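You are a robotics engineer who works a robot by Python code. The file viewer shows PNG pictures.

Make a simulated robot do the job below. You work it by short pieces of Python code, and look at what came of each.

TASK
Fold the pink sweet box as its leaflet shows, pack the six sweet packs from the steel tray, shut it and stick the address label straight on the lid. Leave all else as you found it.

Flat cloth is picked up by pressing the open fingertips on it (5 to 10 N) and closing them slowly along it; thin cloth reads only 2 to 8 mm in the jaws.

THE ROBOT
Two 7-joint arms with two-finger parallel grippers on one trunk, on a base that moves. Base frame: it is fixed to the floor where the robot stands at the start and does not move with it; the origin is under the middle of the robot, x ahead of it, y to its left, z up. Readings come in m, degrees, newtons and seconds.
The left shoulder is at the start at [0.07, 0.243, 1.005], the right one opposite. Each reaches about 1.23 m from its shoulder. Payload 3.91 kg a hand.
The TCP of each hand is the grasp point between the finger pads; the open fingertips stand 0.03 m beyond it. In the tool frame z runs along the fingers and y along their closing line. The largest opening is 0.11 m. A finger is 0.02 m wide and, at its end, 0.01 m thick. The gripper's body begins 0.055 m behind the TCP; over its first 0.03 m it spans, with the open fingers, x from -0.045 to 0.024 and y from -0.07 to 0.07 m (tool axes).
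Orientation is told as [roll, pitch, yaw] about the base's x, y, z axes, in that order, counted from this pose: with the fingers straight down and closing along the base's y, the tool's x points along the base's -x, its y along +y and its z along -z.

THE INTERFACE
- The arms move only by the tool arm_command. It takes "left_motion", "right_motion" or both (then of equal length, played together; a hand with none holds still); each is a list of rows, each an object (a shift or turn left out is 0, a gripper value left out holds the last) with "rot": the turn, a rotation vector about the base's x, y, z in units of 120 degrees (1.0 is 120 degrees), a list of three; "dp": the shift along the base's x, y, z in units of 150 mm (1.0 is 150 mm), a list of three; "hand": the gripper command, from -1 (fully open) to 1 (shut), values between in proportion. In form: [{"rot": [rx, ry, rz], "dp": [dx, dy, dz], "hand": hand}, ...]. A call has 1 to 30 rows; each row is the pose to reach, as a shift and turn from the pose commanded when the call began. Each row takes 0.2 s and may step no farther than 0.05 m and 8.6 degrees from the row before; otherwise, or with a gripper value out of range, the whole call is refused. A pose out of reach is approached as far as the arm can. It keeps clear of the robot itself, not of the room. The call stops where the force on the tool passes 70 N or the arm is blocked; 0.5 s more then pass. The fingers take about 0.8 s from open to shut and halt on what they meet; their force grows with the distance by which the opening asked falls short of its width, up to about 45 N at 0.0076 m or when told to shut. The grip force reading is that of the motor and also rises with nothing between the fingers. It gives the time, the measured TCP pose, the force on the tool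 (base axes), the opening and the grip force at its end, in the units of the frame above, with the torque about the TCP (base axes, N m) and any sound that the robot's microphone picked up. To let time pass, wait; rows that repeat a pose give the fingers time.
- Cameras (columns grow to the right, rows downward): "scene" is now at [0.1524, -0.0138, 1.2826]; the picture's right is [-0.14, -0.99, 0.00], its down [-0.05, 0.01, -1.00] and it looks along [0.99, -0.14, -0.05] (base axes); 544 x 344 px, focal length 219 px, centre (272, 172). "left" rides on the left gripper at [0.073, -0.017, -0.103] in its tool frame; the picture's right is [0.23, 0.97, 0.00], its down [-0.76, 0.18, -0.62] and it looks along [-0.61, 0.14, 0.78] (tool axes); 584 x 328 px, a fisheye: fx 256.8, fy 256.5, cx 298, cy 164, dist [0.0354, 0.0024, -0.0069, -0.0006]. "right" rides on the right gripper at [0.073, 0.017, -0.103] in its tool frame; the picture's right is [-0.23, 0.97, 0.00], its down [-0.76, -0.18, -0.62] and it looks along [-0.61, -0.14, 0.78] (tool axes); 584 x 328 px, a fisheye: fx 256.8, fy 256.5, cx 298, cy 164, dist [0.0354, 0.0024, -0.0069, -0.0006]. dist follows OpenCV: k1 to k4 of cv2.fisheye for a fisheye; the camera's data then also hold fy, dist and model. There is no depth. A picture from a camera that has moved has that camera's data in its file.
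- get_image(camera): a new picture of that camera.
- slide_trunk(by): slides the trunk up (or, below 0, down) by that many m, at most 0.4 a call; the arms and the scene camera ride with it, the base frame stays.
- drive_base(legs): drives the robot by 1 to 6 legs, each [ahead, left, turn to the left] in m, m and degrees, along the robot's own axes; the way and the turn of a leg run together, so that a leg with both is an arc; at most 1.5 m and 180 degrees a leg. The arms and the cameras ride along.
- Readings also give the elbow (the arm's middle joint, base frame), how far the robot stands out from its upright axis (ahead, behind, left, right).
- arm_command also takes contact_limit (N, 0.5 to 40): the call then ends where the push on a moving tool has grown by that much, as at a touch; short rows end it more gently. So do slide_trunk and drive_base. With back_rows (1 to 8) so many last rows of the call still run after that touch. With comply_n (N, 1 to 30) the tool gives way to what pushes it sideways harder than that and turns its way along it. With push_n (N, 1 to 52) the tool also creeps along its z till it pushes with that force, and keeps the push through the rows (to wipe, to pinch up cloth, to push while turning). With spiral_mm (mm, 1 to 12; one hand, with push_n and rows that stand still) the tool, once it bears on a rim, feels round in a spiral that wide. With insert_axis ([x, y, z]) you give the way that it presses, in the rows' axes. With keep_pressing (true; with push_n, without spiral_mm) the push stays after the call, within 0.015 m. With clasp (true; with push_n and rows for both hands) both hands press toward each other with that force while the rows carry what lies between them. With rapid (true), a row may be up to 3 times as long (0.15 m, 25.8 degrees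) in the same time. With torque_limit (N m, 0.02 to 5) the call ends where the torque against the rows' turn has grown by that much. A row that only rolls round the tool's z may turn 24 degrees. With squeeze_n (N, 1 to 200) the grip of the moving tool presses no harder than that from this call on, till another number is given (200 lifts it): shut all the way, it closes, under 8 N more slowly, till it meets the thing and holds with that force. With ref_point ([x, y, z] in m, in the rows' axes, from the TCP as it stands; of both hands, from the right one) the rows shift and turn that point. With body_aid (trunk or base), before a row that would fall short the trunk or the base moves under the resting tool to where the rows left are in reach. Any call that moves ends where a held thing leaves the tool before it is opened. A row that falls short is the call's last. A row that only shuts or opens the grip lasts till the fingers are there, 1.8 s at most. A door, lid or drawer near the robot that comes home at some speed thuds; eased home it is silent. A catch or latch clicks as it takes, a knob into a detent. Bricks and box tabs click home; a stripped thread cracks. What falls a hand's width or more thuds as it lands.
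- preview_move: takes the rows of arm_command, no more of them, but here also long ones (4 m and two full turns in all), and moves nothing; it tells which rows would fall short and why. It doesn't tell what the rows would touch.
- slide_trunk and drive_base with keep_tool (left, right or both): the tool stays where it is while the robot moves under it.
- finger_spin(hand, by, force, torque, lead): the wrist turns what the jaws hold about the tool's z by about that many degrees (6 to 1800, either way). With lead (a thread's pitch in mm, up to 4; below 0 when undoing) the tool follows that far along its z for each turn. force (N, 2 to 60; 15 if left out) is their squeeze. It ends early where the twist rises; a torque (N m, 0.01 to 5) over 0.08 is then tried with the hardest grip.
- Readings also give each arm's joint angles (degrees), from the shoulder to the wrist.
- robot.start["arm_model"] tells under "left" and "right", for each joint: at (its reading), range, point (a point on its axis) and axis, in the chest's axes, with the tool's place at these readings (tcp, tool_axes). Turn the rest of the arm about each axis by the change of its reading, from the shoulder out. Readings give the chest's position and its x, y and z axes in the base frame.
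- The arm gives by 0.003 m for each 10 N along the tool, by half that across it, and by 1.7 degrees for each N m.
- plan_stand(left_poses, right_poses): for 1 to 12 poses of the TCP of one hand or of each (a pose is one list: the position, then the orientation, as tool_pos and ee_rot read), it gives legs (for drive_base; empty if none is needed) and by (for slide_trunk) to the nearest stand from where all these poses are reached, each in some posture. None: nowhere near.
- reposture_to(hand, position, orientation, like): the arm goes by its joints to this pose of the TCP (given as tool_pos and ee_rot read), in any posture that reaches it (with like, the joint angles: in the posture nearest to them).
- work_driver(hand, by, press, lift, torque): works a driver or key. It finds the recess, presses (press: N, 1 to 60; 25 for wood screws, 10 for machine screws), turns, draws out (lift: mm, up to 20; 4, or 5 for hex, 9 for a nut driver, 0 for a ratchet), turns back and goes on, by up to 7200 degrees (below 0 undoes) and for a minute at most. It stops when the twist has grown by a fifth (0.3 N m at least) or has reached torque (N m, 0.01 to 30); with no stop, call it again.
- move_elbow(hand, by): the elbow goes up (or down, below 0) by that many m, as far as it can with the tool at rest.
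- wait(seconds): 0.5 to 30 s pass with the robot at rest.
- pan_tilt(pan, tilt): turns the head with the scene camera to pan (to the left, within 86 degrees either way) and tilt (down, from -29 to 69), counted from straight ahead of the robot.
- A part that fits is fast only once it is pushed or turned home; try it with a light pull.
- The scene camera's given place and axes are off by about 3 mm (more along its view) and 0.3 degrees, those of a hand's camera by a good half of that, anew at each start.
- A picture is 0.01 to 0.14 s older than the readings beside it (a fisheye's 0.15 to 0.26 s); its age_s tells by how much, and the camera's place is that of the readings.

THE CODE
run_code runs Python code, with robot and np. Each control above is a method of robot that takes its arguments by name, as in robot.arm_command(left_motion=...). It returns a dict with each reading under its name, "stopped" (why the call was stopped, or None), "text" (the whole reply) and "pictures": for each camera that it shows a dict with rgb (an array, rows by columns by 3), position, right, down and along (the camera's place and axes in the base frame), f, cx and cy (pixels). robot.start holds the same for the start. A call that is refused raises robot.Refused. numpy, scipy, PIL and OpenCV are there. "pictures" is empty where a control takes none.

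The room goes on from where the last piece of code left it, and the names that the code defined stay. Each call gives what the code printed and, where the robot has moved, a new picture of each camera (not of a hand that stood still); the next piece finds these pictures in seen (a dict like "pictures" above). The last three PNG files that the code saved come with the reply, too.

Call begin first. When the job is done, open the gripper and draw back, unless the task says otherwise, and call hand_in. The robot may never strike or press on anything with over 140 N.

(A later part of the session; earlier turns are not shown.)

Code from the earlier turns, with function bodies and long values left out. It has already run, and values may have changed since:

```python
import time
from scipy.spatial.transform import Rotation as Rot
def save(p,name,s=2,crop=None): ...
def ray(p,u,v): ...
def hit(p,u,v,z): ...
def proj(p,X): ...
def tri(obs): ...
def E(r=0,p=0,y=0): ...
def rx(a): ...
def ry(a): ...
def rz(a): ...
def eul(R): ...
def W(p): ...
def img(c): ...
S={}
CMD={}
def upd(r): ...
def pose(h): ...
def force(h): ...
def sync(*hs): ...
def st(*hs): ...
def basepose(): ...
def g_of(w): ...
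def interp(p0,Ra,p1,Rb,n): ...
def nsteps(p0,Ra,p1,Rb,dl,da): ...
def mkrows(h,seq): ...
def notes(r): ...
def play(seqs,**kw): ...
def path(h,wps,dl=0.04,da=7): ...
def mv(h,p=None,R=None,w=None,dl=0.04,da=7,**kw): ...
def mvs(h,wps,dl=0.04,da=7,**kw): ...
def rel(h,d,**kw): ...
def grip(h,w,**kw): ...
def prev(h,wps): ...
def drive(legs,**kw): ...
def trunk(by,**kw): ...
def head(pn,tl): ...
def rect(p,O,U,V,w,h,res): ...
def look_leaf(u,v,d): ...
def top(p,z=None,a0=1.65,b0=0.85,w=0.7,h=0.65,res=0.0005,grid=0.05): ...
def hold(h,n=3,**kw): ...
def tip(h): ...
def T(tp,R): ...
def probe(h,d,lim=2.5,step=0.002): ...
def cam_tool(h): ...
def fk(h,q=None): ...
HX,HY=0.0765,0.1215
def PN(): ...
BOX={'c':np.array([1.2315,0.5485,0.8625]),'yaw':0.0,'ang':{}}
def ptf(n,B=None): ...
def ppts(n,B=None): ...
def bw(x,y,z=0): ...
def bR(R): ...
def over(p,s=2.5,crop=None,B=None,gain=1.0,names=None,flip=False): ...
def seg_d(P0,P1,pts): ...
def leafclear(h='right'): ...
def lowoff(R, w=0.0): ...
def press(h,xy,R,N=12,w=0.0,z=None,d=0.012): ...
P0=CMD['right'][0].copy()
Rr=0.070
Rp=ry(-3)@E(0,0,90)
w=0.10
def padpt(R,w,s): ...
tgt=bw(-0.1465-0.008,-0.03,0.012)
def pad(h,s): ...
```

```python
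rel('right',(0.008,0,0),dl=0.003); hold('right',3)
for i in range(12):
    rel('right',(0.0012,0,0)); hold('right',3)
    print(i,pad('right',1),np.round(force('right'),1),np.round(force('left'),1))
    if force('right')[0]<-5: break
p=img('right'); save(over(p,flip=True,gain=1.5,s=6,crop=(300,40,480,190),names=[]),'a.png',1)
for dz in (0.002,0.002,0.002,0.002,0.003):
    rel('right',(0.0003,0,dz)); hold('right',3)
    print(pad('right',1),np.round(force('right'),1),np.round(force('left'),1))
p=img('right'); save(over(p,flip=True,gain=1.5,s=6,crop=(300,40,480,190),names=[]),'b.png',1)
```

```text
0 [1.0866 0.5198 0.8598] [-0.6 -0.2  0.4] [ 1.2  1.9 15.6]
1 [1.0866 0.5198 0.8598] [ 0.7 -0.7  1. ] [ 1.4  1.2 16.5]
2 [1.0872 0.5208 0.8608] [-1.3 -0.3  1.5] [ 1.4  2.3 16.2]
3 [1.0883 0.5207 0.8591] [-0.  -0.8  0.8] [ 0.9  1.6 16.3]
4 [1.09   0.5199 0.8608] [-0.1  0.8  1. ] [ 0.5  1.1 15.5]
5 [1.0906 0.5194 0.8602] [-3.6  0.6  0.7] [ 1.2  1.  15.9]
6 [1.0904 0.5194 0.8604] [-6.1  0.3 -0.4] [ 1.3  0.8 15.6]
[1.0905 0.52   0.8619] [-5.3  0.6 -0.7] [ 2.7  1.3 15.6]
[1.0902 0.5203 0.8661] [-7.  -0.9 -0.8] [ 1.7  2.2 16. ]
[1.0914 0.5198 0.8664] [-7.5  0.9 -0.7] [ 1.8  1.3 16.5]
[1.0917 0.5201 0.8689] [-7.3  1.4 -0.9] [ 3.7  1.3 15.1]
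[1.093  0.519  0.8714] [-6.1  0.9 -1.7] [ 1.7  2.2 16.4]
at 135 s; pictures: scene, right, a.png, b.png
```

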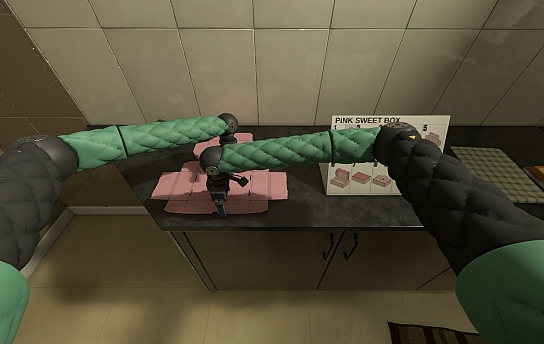

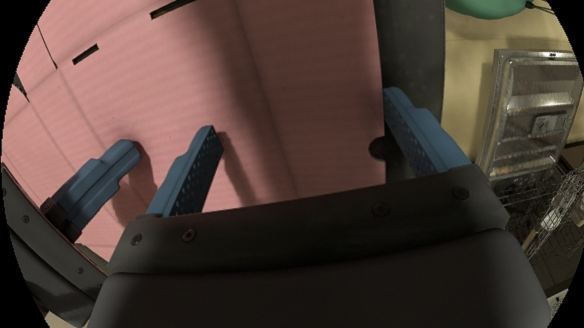

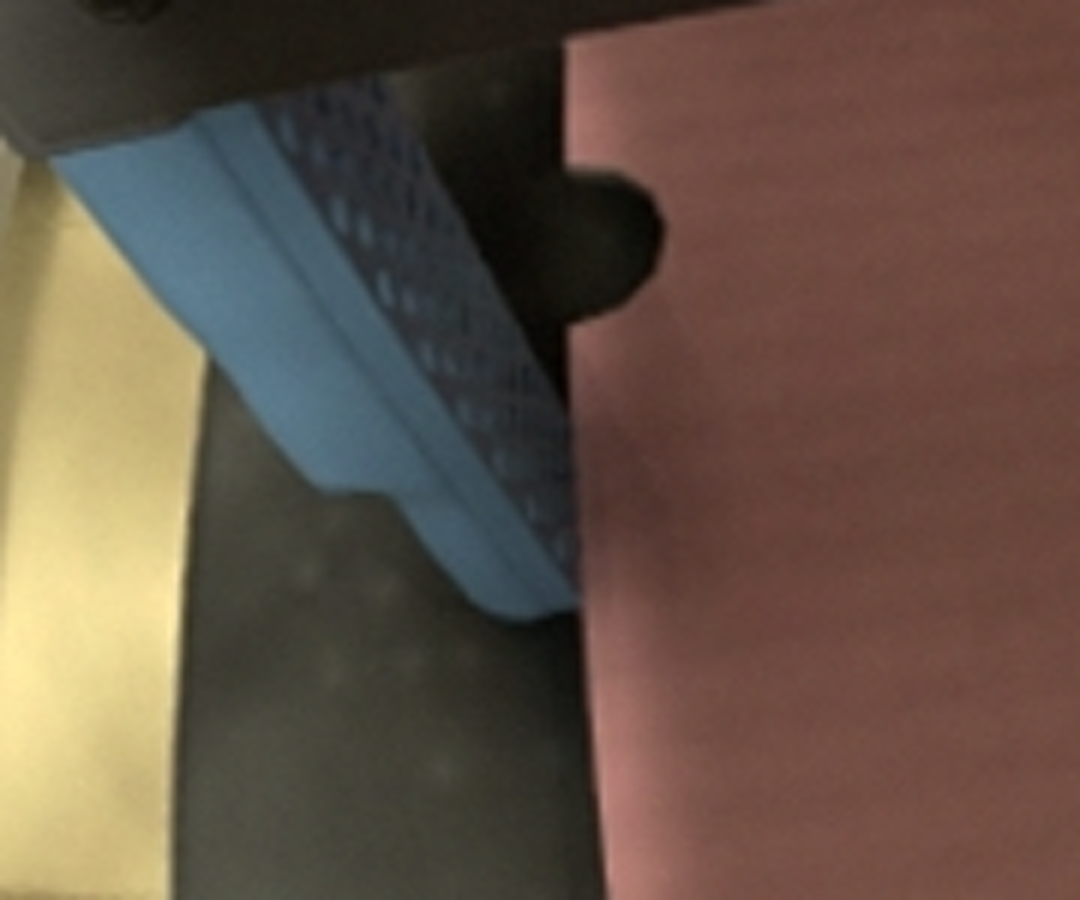

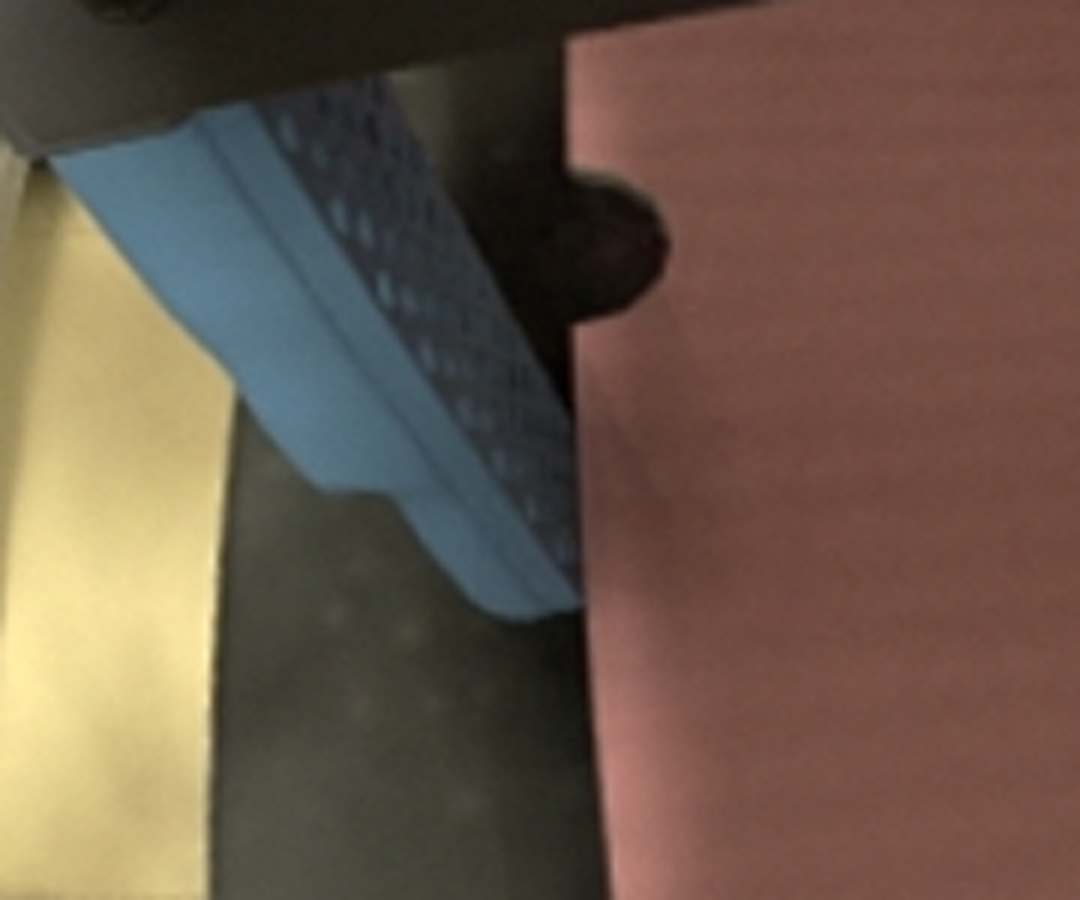

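```python
UZ=np.array([0,0,1.])
def edge_arc(h,s,w,H,u,ths,tilts,Rbase,F0=4.0,verbose=True):
    # H hinge point, u outward horizontal dir; pad's lower edge follows the arc about H
    ax=np.cross(u,UZ)   # fold axis
    P=CMD[h][0]+padpt(CMD[h][1],w,s); d=P-H; side=(d@ax)*ax
    r=np.hypot(d@u,d[2]); th0=np.degrees(np.arctan2(d[2],d@u))
    for th,tl in zip(ths,tilts):
        t=np.radians(th); e=u*np.cos(t)+UZ*np.sin(t)
        R=Rot.from_rotvec(-ax*np.radians(tl)).as_matrix()@Rbase
        seq=path(h,[(H+side+r*e-padpt(R,w,s),R)],0.004,4)
        play({h:seq+[seq[-1]]*2})
        F=force(h); n=-u*np.sin(t)+UZ*np.cos(t); fr=F@e
        if verbose: print(th,tl,'r %.4f'%r,'Fr %.1f Ft %.1f'%(fr,F@n),pad(h,s),np.round(force('left' if h=='right' else 'right'),1))
        if F0 is not None: r+=np.clip((fr-F0)*0.00012,-0.0005,0.001)
        if np.linalg.norm(F)>18: print('too much'); break
    return r
Hf=np.array([1.1595,0.52,0.8610]); uf=np.array([-1.,0,0])
d=CMD['right'][0]+padpt(CMD['right'][1],w,1)-Hf; print(d,np.degrees(np.arctan2(d[2],-d[0])))
r=edge_arc('right',1,w,Hf,uf,[12,15,18,22,26,30,34],[4,6,8,11,14,17,20],E(0,0,90))
BOX['c'][0]=1.2355; BOX['ang']['front']=34
save(over(img('right'),flip=True,gain=1.3),'b.png',1)
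```

```text
[-0.0675  0.0004  0.0101] 8.507858587554223
12 4 r 0.0682 Fr 4.4 Ft -4.0 [1.0911 0.52   0.8755] [ 2.7  1.5 15.7]
15 6 r 0.0683 Fr 5.5 Ft -3.3 [1.0921 0.519  0.8794] [ 1.3  1.2 16. ]
18 8 r 0.0684 Fr 6.5 Ft -3.8 [1.0921 0.5186 0.8837] [ 1.8 -1.8 14.8]
22 11 r 0.0687 Fr 7.4 Ft -4.1 [1.0944 0.5193 0.8869] [ 3.  -0.8 15.5]
26 14 r 0.0691 Fr 9.1 Ft -4.9 [1.0956 0.5202 0.8923] [ 2.4 -1.2 15. ]
30 17 r 0.0698 Fr 8.8 Ft -5.4 [1.0978 0.5212 0.8964] [ 4.2 -0.2 15.5]
34 20 r 0.0703 Fr 5.6 Ft -5.9 [1.1    0.5193 0.9002] [ 5.1  1.4 15.7]
at 141 s; pictures: scene, right, b.png
```

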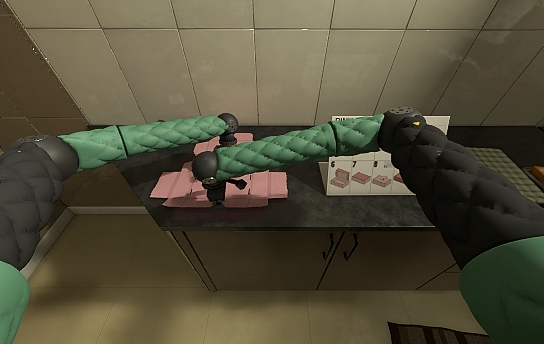

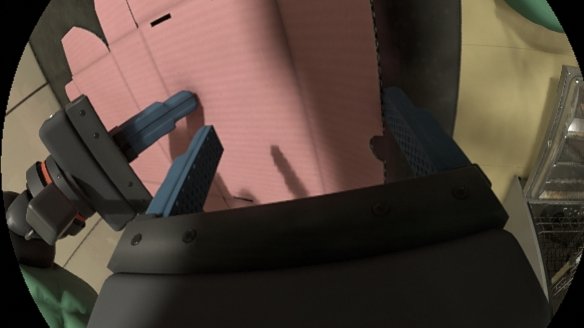

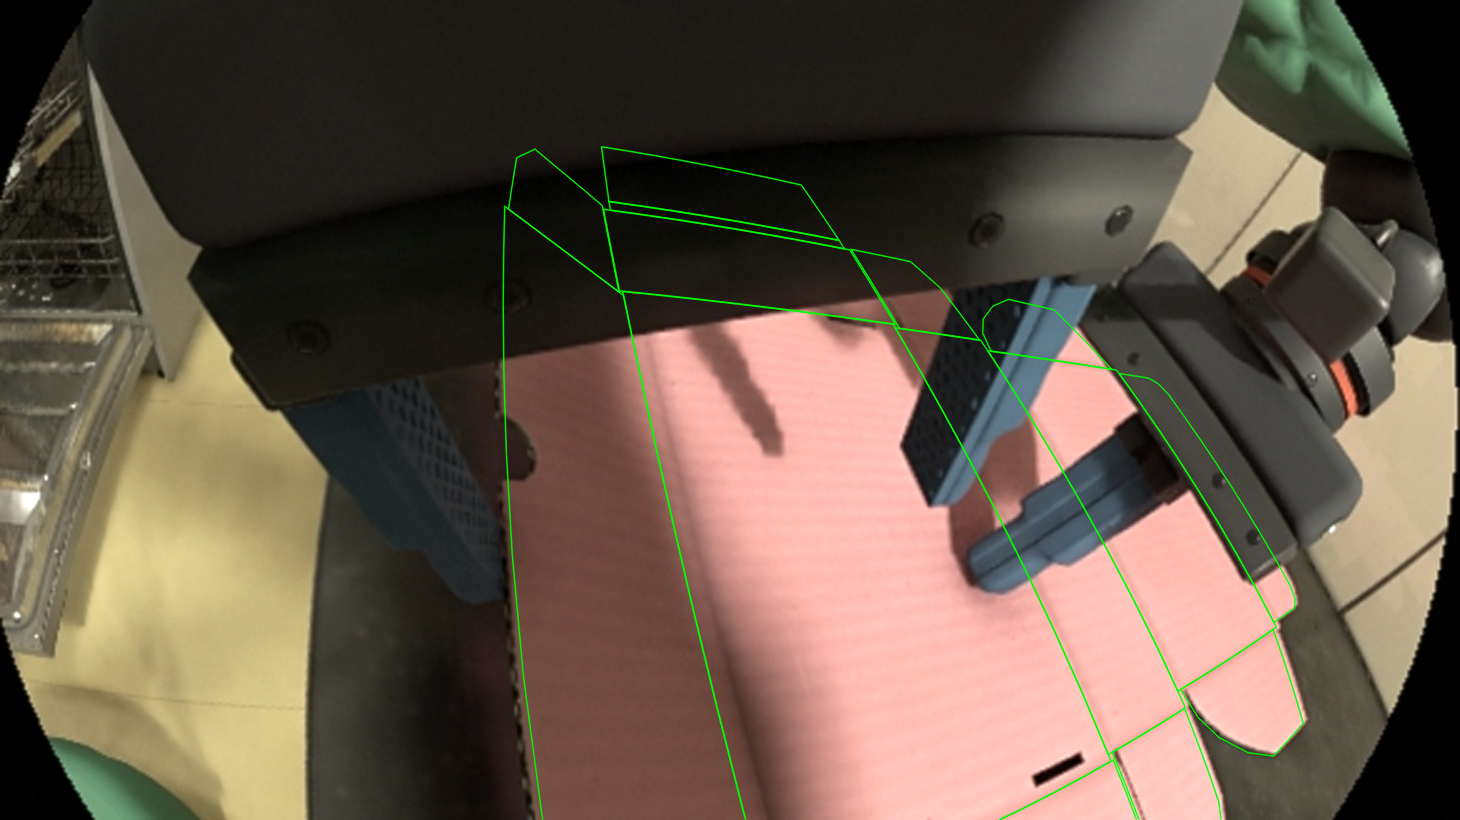

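```python
r=edge_arc('right',1,w,Hf,uf,[38,42,47,52,58,64],[23,26,29,32,34,36],E(0,0,90),F0=3.0)
BOX['ang']['front']=64
save(over(img('right'),flip=True,gain=1.3),'a.png',1)
mv('right',CMD['right'][0]+np.array([-0.035,0,-0.012]),dl=0.006); hold('right',3)
st()
pF=img('right')
save(over(pF,flip=True,gain=1.3),'b.png',1)
```

```text
38 23 r 0.0703 Fr 5.5 Ft -5.3 [1.1028 0.5205 0.9059] [ 4.2  0.8 16.7]
42 26 r 0.0706 Fr 4.8 Ft -4.8 [1.1056 0.5206 0.9092] [ 5.7  0.8 14.9]
47 29 r 0.0709 Fr 2.9 Ft -4.9 [1.1122 0.5201 0.9128] [ 5.8  0.9 14. ]
52 32 r 0.0708 Fr 2.2 Ft -3.5 [1.1179 0.5204 0.9176] [ 5.3 -0.1 13.8]
58 34 r 0.0708 Fr 1.2 Ft -4.3 [1.1226 0.5202 0.9207] [ 4.9  0.7 14.2]
64 36 r 0.0705 Fr -0.1 Ft -4.3 [1.1294 0.52   0.9252] [ 3.4  2.2 15.7]
STOPPED stopped in row 4 (left hand): the force on the tool passed its limit at 96 N (the readings are from after the stop); the commanded pose is now the measured one
left p [1.2878 0.5193 0.894 ] rpy [ 0.2 20.  -0.1] F [-1.   0.1  0.7] w 0.0 g 0.1 q [73.2, 35.8, -92.0, 86.0, 92.0, -90.0, 50.2]
right p [1.1458 0.5186 0.9766] rpy [-35.9  -0.2  90.1] F [0.3 0.4 0.1] w 0.0999 g 0.1 q [82.2, 11.0, -105.3, 112.5, 40.7, -87.9, 18.6]
at 149 s; hardest force stop 96 N; pictures: scene, right, a.png, b.png
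```

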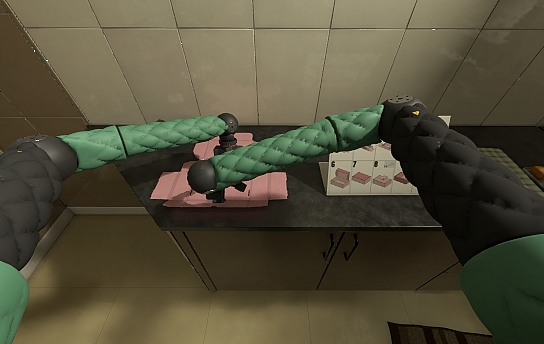

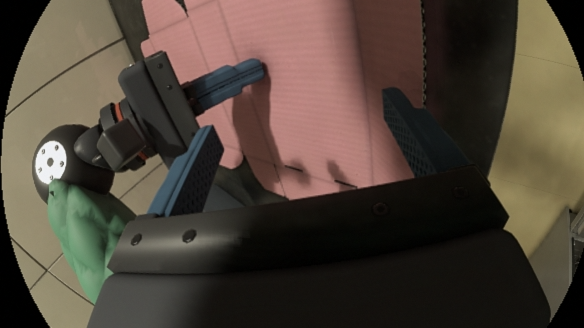

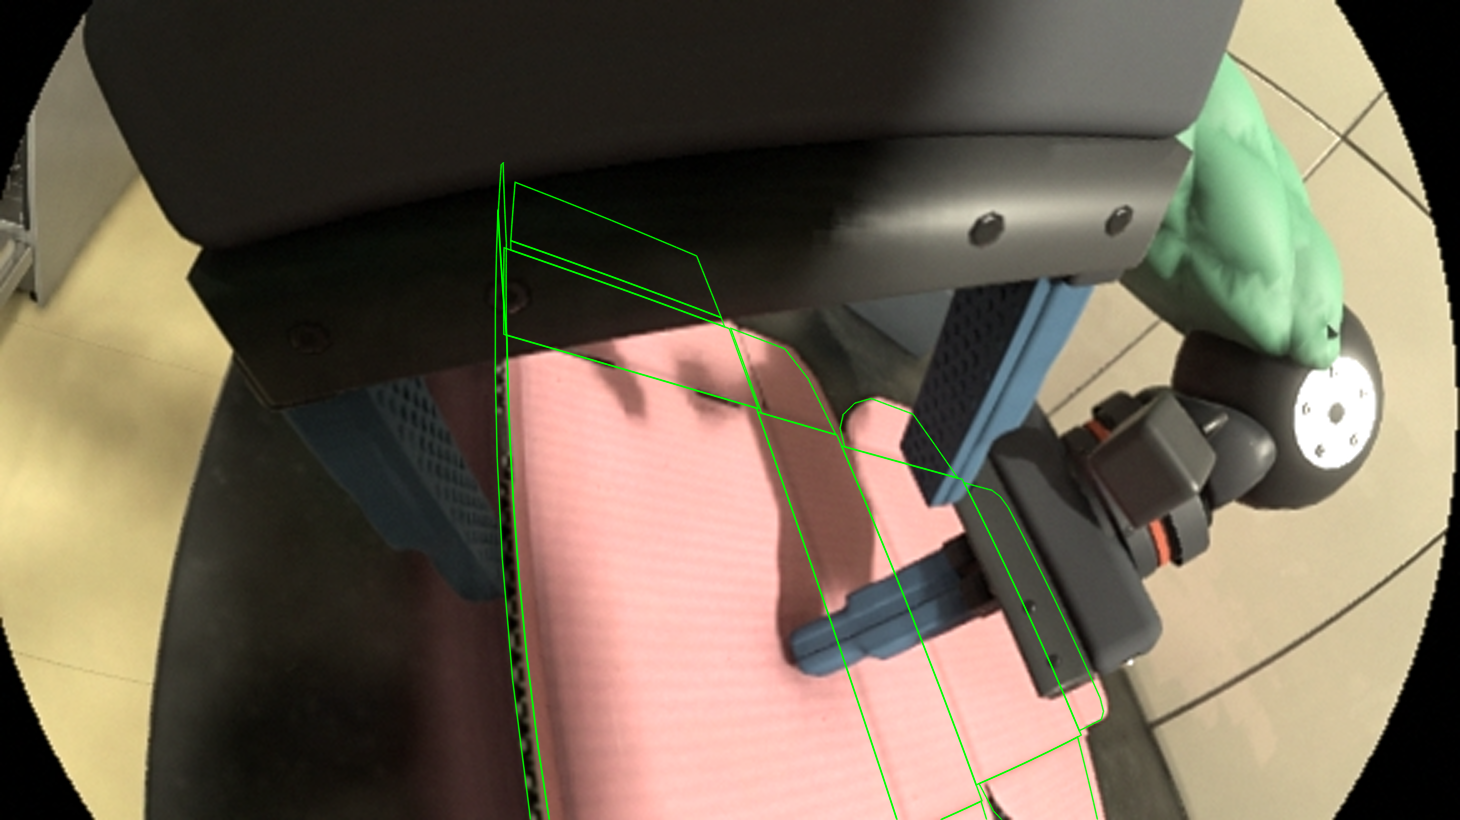

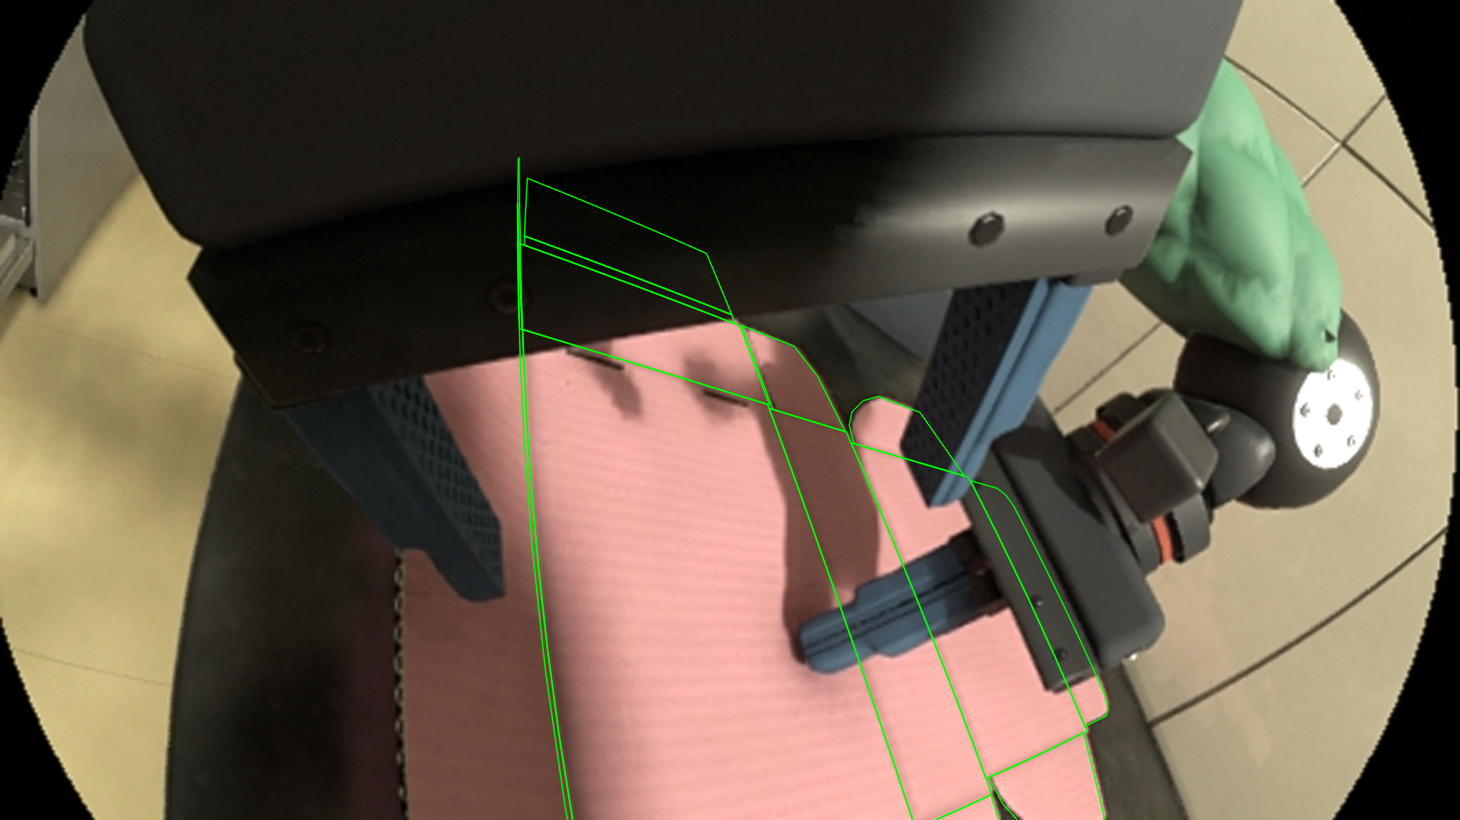

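```python
LOG=[]
def upd(r):
    S.update({k:v for k,v in r.items() if k!='pictures'}); LOG.append({k:v for k,v in r.items() if k!='pictures'}); return r
def fit(obs,free,B=None,verbose=True):
    # obs: (pic,u,v,panel,(x,y)) point, or (pic,u,v,panel,(x0,y0),(x1,y1)) on a line ; free: names of angles or 'a','b','yaw','z'
    from scipy.optimize import least_squares
    import copy
    B=copy.deepcopy(B or BOX)
    def setx(x):
        for n,v in zip(free,x):
            if n=='a': B['c'][0]=v/1000
            elif n=='b': B['c'][1]=v/1000
            elif n=='z': B['c'][2]=v/1000
            elif n=='yaw': B['yaw']=v
            else: B['ang'][n]=v
    x0=[B['c'][0]*1000 if n=='a' else B['c'][1]*1000 if n=='b' else B['c'][2]*1000 if n=='z' else B['yaw'] if n=='yaw' else B['ang'].get(n,0) for n in free]
    def res(x):
        setx(x); o=[]
        for ob in obs:
            p,u,v,n=ob[:4]; R,t=ptf(n,B); A=R@np.array([*ob[4],0])+t
            if len(ob)==5: o+=list(proj(p,A)[0]-[u,v])
            else:
                C=R@np.array([*ob[5],0])+t; nn=np.cross(A-p['position'],C-p['position']); nn/=np.linalg.norm(nn)
                o.append(nn@ray(p,u,v)*p['f'])
        return np.array(o)
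    s=least_squares(res,x0); setx(s.x)
    if verbose: print({n:round(float(v),1) for n,v in zip(free,s.x)},'res',np.round(s.fun,1))
    return B
def unflip(x,y,s=2.5,crop=(0,0,584,328)): return (crop[2]-x/s-0.5+0,crop[3]-y/s-0.5)
def noflip(x,y,s=2.5,crop=(0,0,584,328)): return (crop[0]+x/s-0.5,crop[1]+y/s-0.5)
FE=((-HX-.07,-.1),(-HX-.07,.1))
fit([(pF,*unflip(403,700),'front',*FE),(pF,*unflip(408,815),'front',*FE)],['front'])
print(S['chest position'],S['chest axes'],S['robot x, y, heading'])
sync()
rel('right',(-0.03,0,0.04),dl=0.02)
rel('left',(0,0,0.04),dl=0.02)
mv('right',(1.07,0.50,1.02),E(0,-5,0),w=0.11); time.sleep(.3)
pa=img('right'); pb=img('left')
BOX['ang']['front']=30
save(over(pa,flip=True,gain=1.2),'a.png',1); save(over(pb,flip=True,gain=1.2),'b.png',1)
print(S['chest position'],S['chest axes'],S['robot x, y, heading'])
```

```text
{'front': 35.4} res [ 0.3 -0.3]
[0.6204, 0.0613, 1.3331] [[0.879, -0.4768, -0.0107], [0.4768, 0.879, -0.0023], [0.0105, -0.0031, 0.9999]] [0.6076, 0.0683, -28.4]
[0.621, 0.0611, 1.3357] [[0.879, -0.4768, -0.0106], [0.4768, 0.879, -0.002], [0.0103, -0.0033, 0.9999]] [0.6076, 0.0683, -28.4]
at 154 s; pictures: scene, right, left, a.png, b.png
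```

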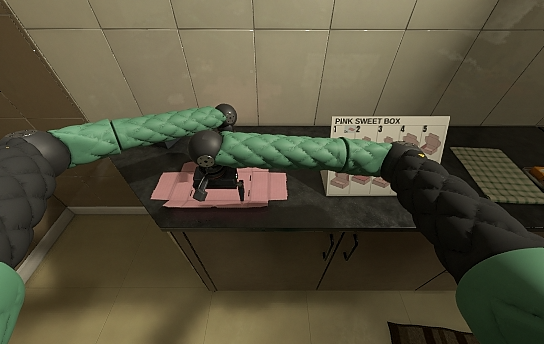

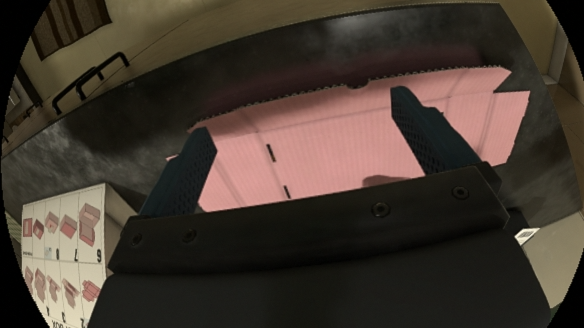

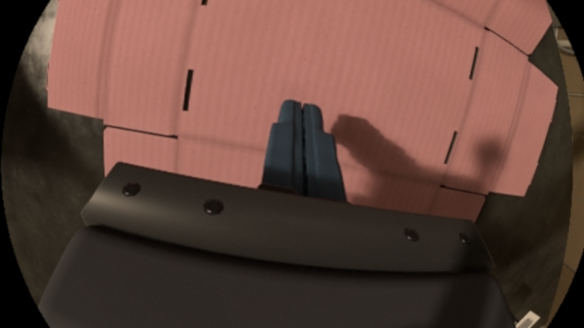

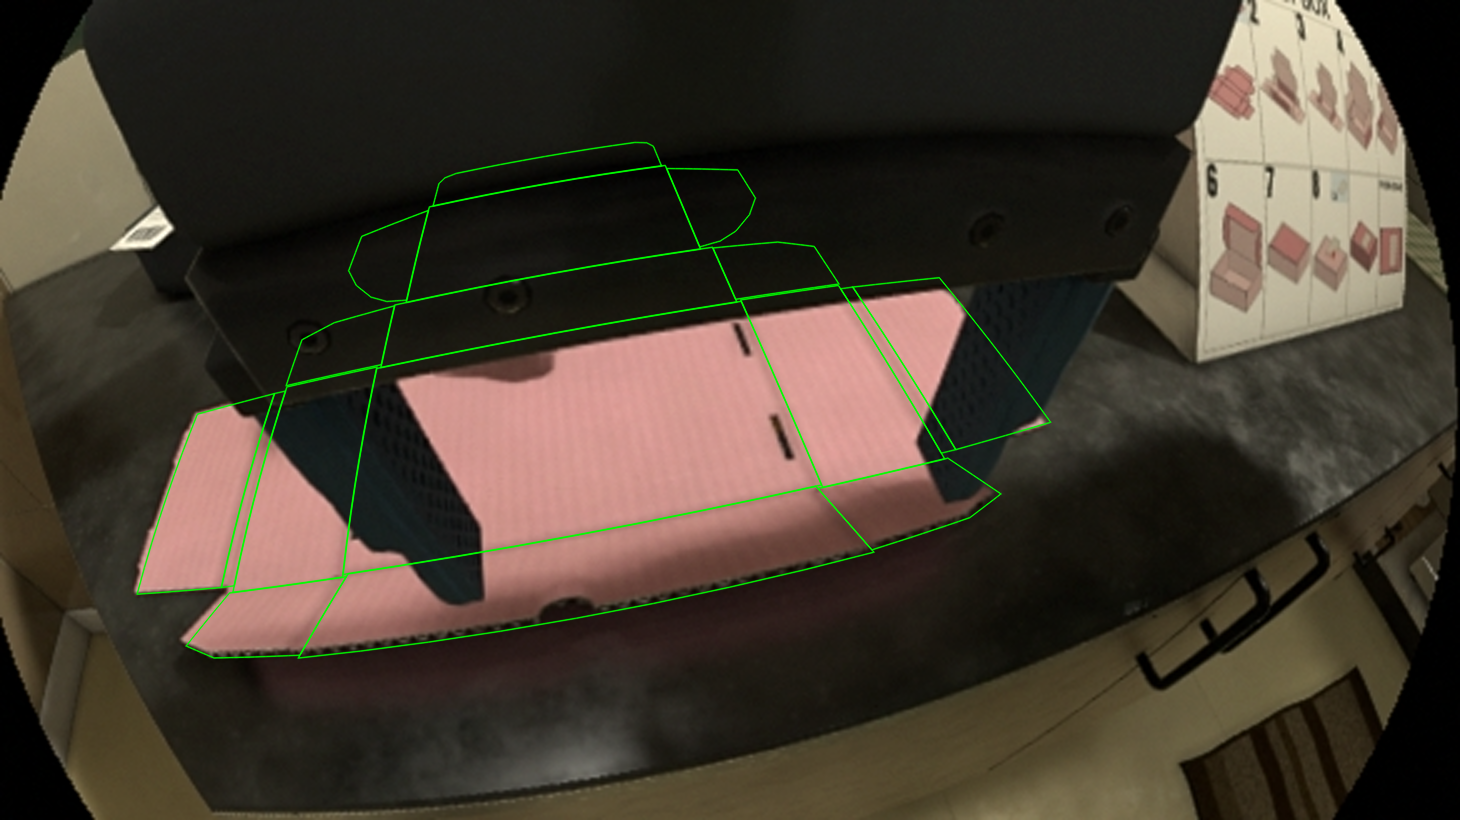

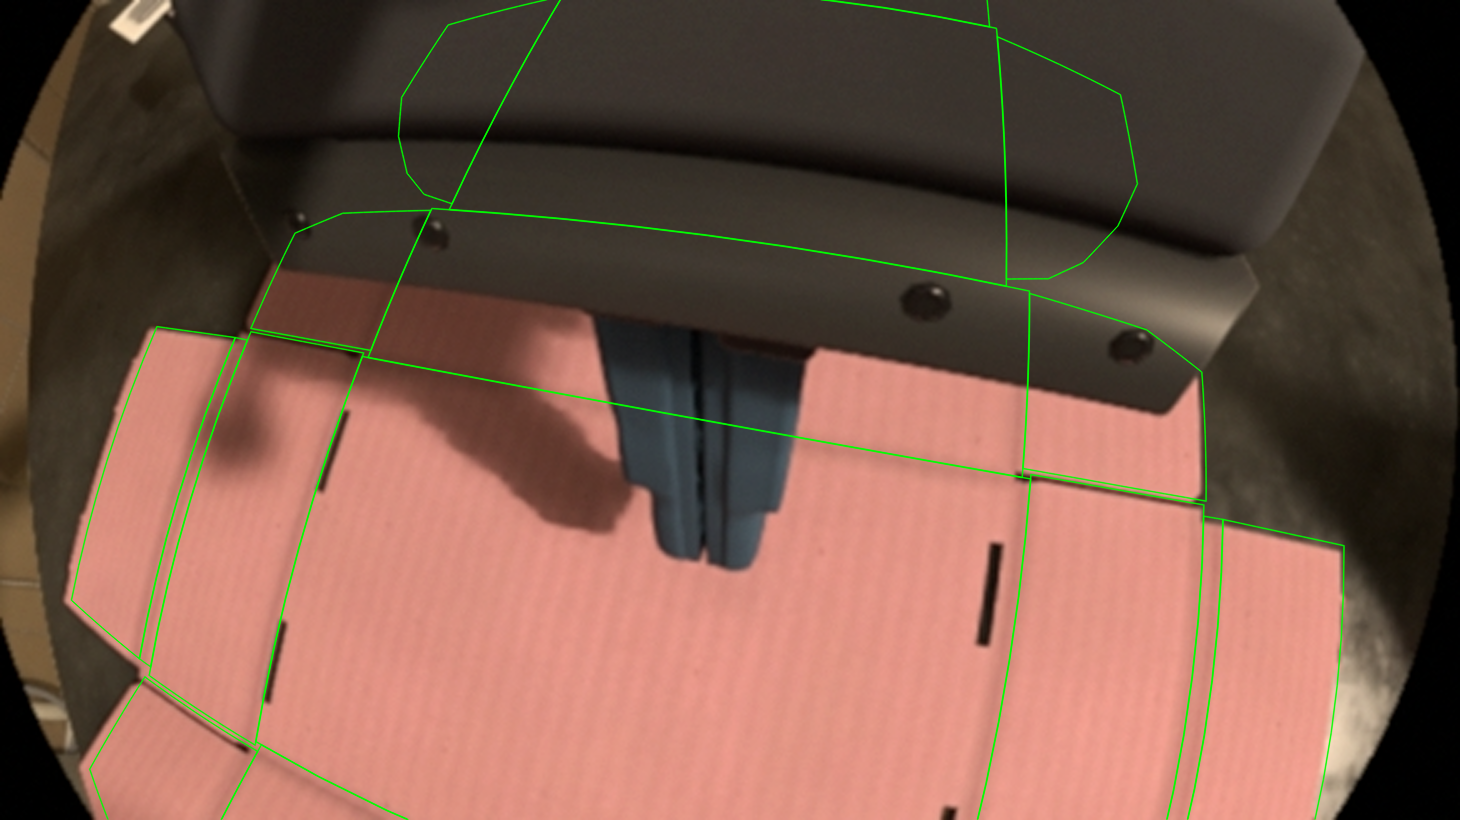

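```python
def holddown(h,xy,R,N=12,w=0.0,d=0.012):
    z=BOX['c'][2]
    tp=np.array([xy[0],xy[1],z+lowoff(R,w)+d])
    mv(h,T(tp,R),R,w=w); hold(h,2); sync(h)
    mv(h,T(tp,R),R)
    r=rel(h,(0,0,-d-0.008),dl=0.002,contact_limit=2.5)
    hold(h,6,push_n=N,keep_pressing=True,insert_axis=[0,0,-1])
    print('held',tip(h),'low %.4f'%(tip(h)[2]-lowoff(R,w)),np.round(force(h),1))
def oth(h): return 'left' if h=='right' else 'right'
def arc_push(h,cp,H,u,v,r,ths,Rf,off=0.002,dl=0.006,lim=14,quiet=False):
    # cp: contact point in tool frame; panel direction e=u cos+v sin about H; contact kept on the outer face
    for th in ths:
        t=np.radians(th); e=u*np.cos(t)+v*np.sin(t); n=-u*np.sin(t)+v*np.cos(t)
        R=Rf(th) if callable(Rf) else Rf
        rr=r(th) if callable(r) else r
        seq=path(h,[(H+rr*e-off*n-R@cp,R)],dl,5)
        res=play({h:seq+[seq[-1]]*2})
        F=force(h); p,Rm=pose(h); d=p+Rm@cp-H
        if not quiet: print(th,'meas %.1f'%np.degrees(np.arctan2(d@v,d@u)),'Fr %.1f Ft %.1f Fa %.1f'%(F@e,F@n,F@np.cross(u,v)),np.round(force(oth(h)),1))
        if res['stopped'] or np.linalg.norm(F)>lim: print('ABORT at',th); return False
    return True
BOX['c'][:2]=[1.2365,0.550]; BOX['ang']['front']=34
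Rr_=E(0,-50,0); cpU=np.array([-0.01,0,0.03])
Hf=bw(-HX,0.0,-0.001)
mv('right',Hf+[-0.11,-0.025,0.08]-Rr_@cpU,Rr_,w=0.0)
Rl_=E(0,0,-90)
mv('left',T(bw(0.02,-0.025,0.06),Rl_),Rl_,w=0.0)
holddown('left',bw(0.02,-0.025),Rl_,N=12)
sync('right')
Hf=bw(-HX,-0.025,-0.001)
mvs('right',[(Hf+[-0.09,0,0.0255]-Rr_@cpU,Rr_),(Hf+[-0.0526,0,0.0255]-Rr_@cpU,Rr_)],dl=0.01)
ok=arc_push('right',cpU,Hf,uf,UZ,0.057,[35,45,55,65,75,85,95,105,113,120],Rr_)
BOX['ang']['front']=120
save(over(img('left'),flip=True,gain=1.2),'a.png',1)
```

```text
STOPPED stopped in row 8 (left hand): the force on the tool changed by as much as was asked; the commanded pose now lies on the row's line, as far along as the tool got
held [1.2562 0.5244 0.862 ] low 0.8620 [ 0.6  2.4 11.7]
35 meas 34.6 Fr -0.5 Ft 0.5 Fa -0.1 [-2.6  2.5 13.9]
45 meas 43.7 Fr -0.0 Ft -2.1 Fa -0.2 [ 0.8  1.9 10.8]
55 meas 54.0 Fr -0.4 Ft -4.3 Fa 0.5 [-0.4  2.  10.9]
65 meas 62.2 Fr 1.0 Ft -4.9 Fa -0.3 [ 1.3  1.3 12.9]
75 meas 72.3 Fr -0.7 Ft -3.5 Fa -0.0 [ 1.6  1.8 12.3]
85 meas 81.6 Fr -0.3 Ft -4.1 Fa 0.1 [ 0.3  1.8 13.4]
95 meas 92.2 Fr -2.4 Ft -3.5 Fa -0.6 [ 1.2  1.8 13.4]
105 meas 102.1 Fr -1.1 Ft -3.7 Fa -1.2 [ 0.1  1.  13.3]
113 meas 110.1 Fr -0.6 Ft -3.5 Fa -1.5 [ 0.7  1.9 14.2]
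120 meas 119.3 Fr -1.4 Ft -3.9 Fa 1.9 [ 0.3  1.1 13.5]
at 176 s; pictures: scene, right, left, a.png
```

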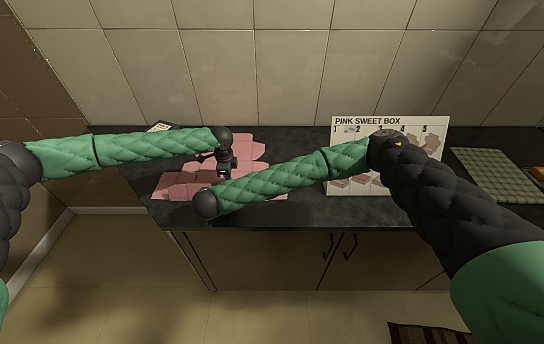

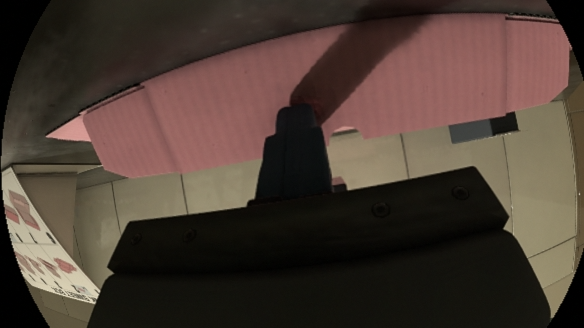

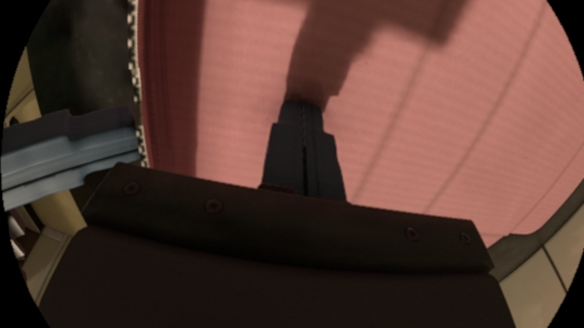

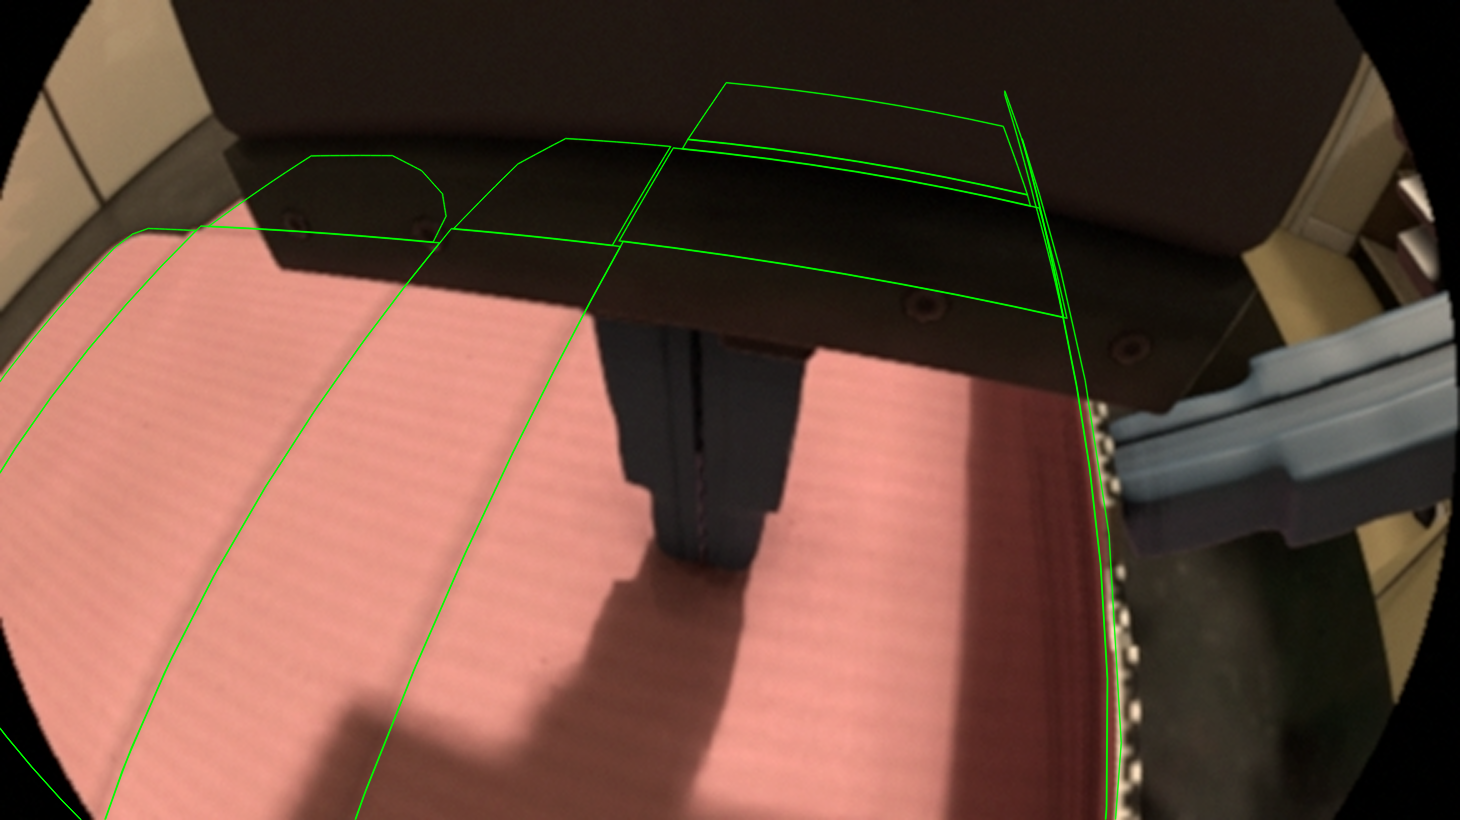

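```python
ok=arc_push('right',cpU,Hf,uf,UZ,0.057,[112,105,100,95,90,85,80,72],Rr_)
BOX['ang']['front']=90
pl=img('left'); pr=img('right')
save(over(pl,flip=True,gain=1.2),'a.png',1);save(over(pr,flip=True,gain=1.2),'b.png',1)
```

```text
112 meas 110.7 Fr -1.4 Ft -4.3 Fa 0.3 [ 1.2  1.9 10.7]
105 meas 104.2 Fr 0.6 Ft -2.4 Fa 0.8 [ 0.3  1.1 12.7]
100 meas 98.9 Fr 0.3 Ft -2.6 Fa 0.7 [ 0.4  1.  12.7]
95 meas 94.7 Fr -0.7 Ft -1.8 Fa -0.2 [ 0.7  1.2 12.3]
90 meas 87.8 Fr -0.3 Ft -2.0 Fa -0.2 [ 0.6  1.9 13.2]
85 meas 84.0 Fr 0.2 Ft -0.4 Fa -0.5 [-0.1  2.  12.5]
80 meas 77.8 Fr 0.2 Ft -0.3 Fa -0.6 [ 0.6  1.2 12.7]
72 meas 70.5 Fr -0.9 Ft -0.5 Fa -0.9 [ 0.9  2.3 12.9]
at 182 s; pictures: scene, right, a.png, b.png
```

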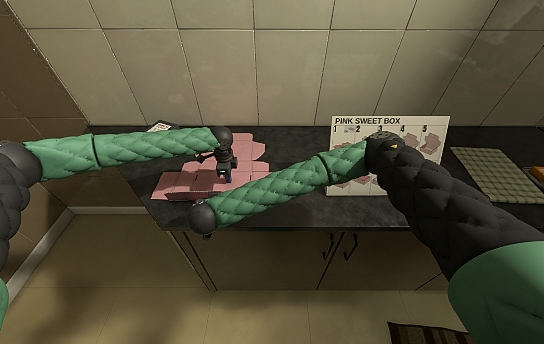

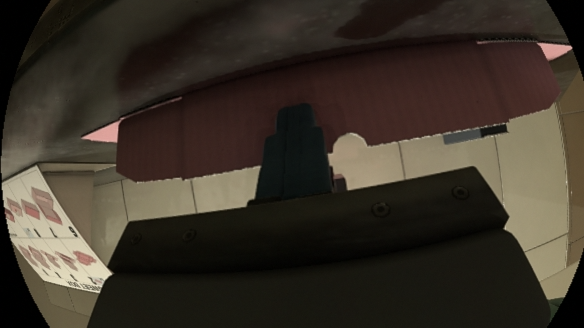

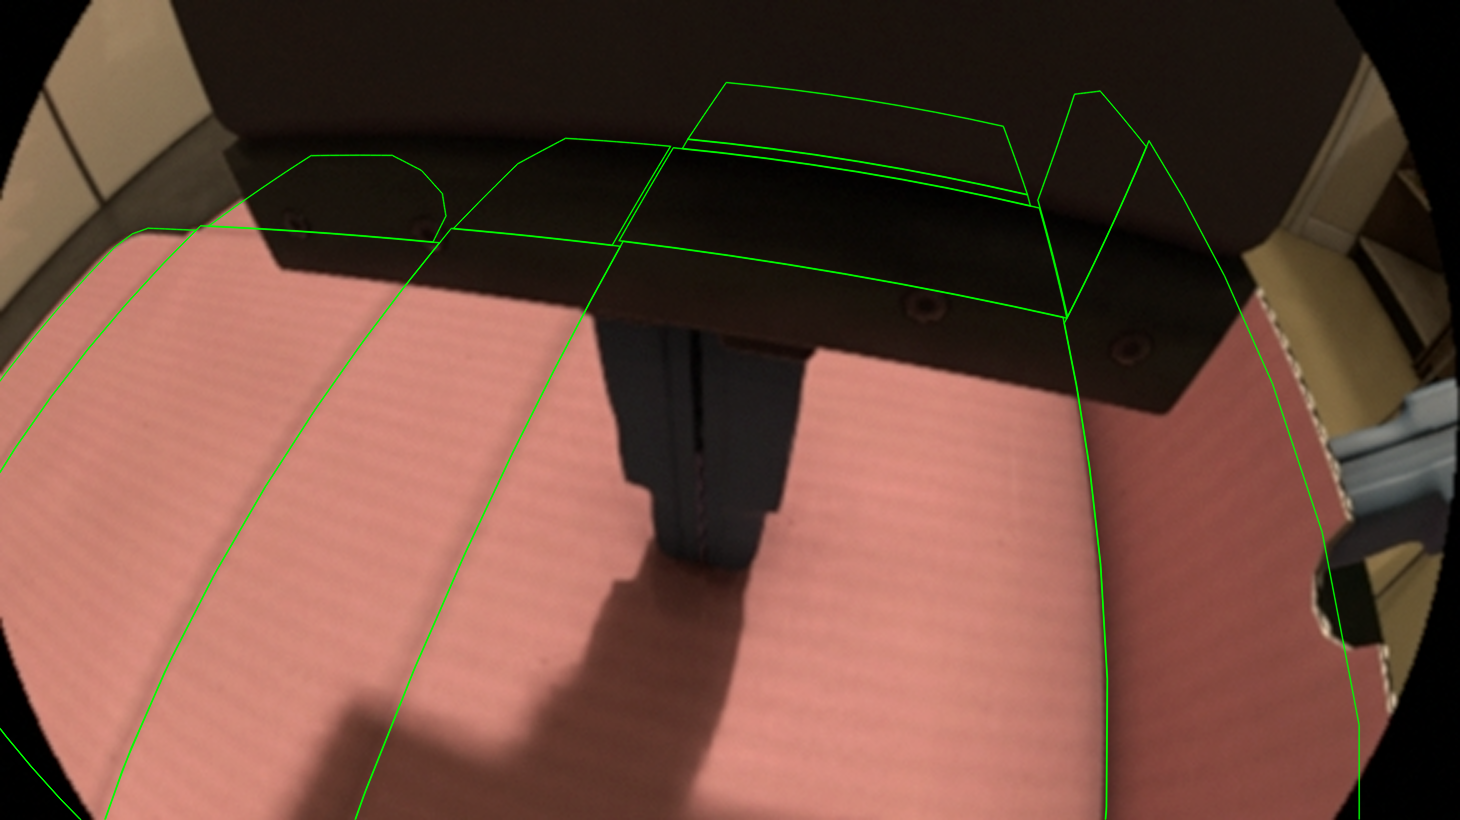

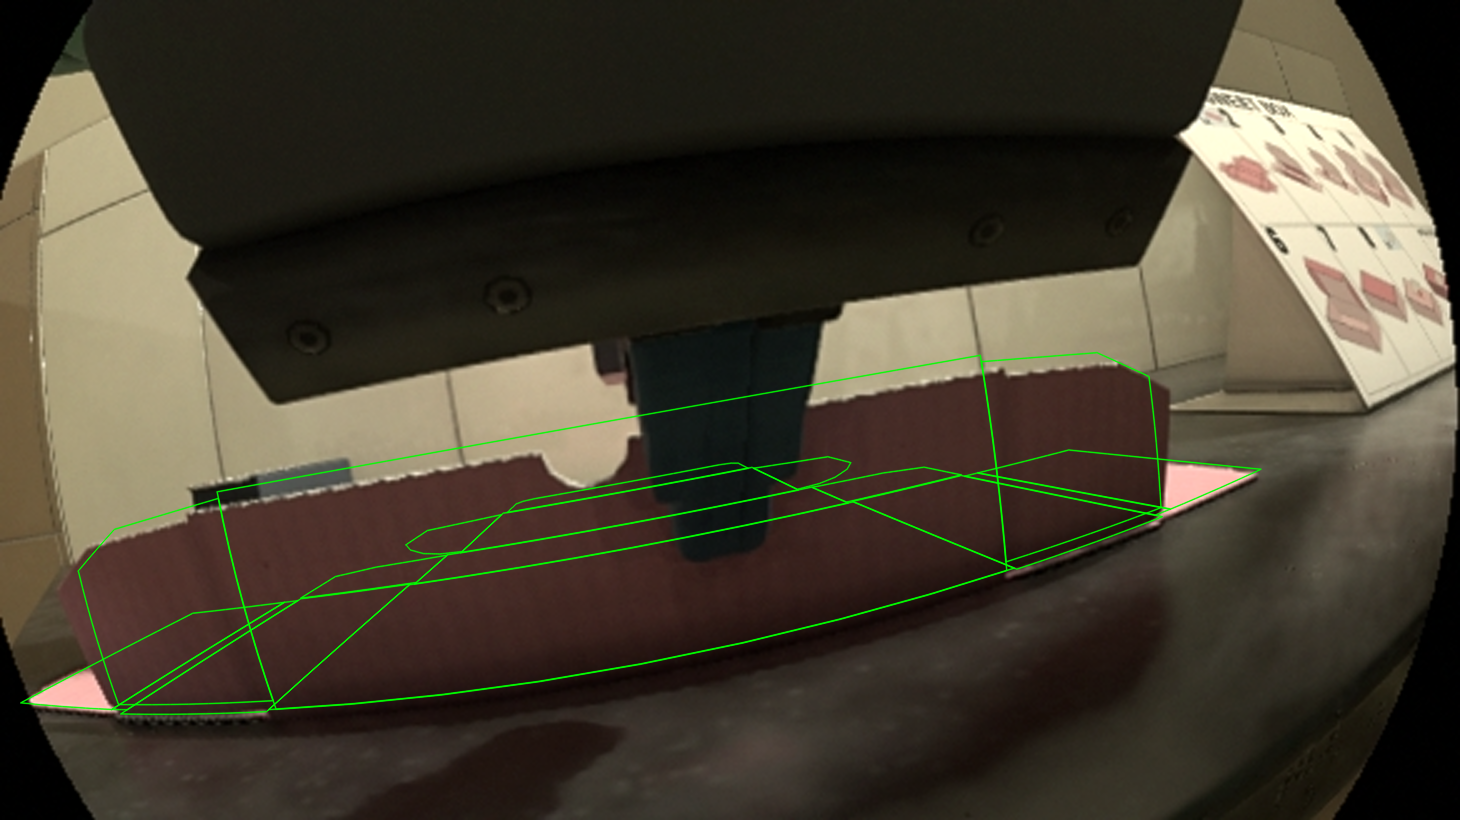

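```python
BOX['c'][2]=0.8617
fit([(pl,*unflip(1330,450),'front',*FE),(pl,*unflip(1392,690),'front',*FE),(pr,*unflip(1003,370),'front',(-HX-.07,-.1185)),(pr,*unflip(188,513),'front',(-HX-.07,.1185)),(pr,*unflip(1259,471),'innerR',(-.0715,-HY-.145))],['front','a','b'])
ok=arc_push('right',cpU,Hf,uf,UZ,0.057,[85,100,115,122,128,133],Rr_)
ok=arc_push('right',cpU,Hf,uf,UZ,0.057,[122,110,100,95,90,85,78],Rr_)
pl=img('left'); pr=img('right')
save(over(pl,flip=True,gain=1.2),'a.png',1);save(over(pr,flip=True,gain=1.2),'b.png',1)
```

```text
{'front': 74.7, 'a': 1240.5, 'b': 551.5} res [ 0.6  0.6 -0.5  2.2 -0.1  0.9  2.5 -0.2]
85 meas 84.1 Fr 0.6 Ft -1.3 Fa 0.1 [ 1.1  2.2 13.1]
100 meas 98.8 Fr -1.5 Ft -1.8 Fa -0.4 [ 0.9  1.1 12.8]
115 meas 112.7 Fr -0.1 Ft -3.2 Fa 0.4 [ 0.   1.8 14.3]
122 meas 118.0 Fr 0.9 Ft -3.4 Fa 1.7 [ 1.7 -0.1 12.7]
128 meas 125.2 Fr 0.4 Ft -4.0 Fa 1.5 [ 0.   0.6 12.5]
133 meas 128.3 Fr 0.2 Ft -6.1 Fa 0.3 [ 0.6  1.4 13.8]
122 meas 118.5 Fr 0.1 Ft -3.1 Fa 0.6 [ 0.2  1.1 12.5]
110 meas 108.6 Fr 0.6 Ft -1.4 Fa 0.5 [ 1.   1.9 13.5]
100 meas 96.9 Fr -0.6 Ft -1.2 Fa -0.5 [ 0.3  1.5 13.6]
95 meas 93.0 Fr -0.7 Ft -0.5 Fa 0.5 [ 0.5  2.4 13.4]
90 meas 87.2 Fr -0.3 Ft 0.3 Fa -0.3 [-0.3  2.6 11.9]
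85 meas 83.2 Fr 0.7 Ft 0.8 Fa -1.4 [ 0.3  1.7 13.2]
78 meas 76.3 Fr 0.0 Ft 0.4 Fa 0.4 [-0.3  1.6 13. ]
at 194 s; pictures: scene, right, a.png, b.png
```

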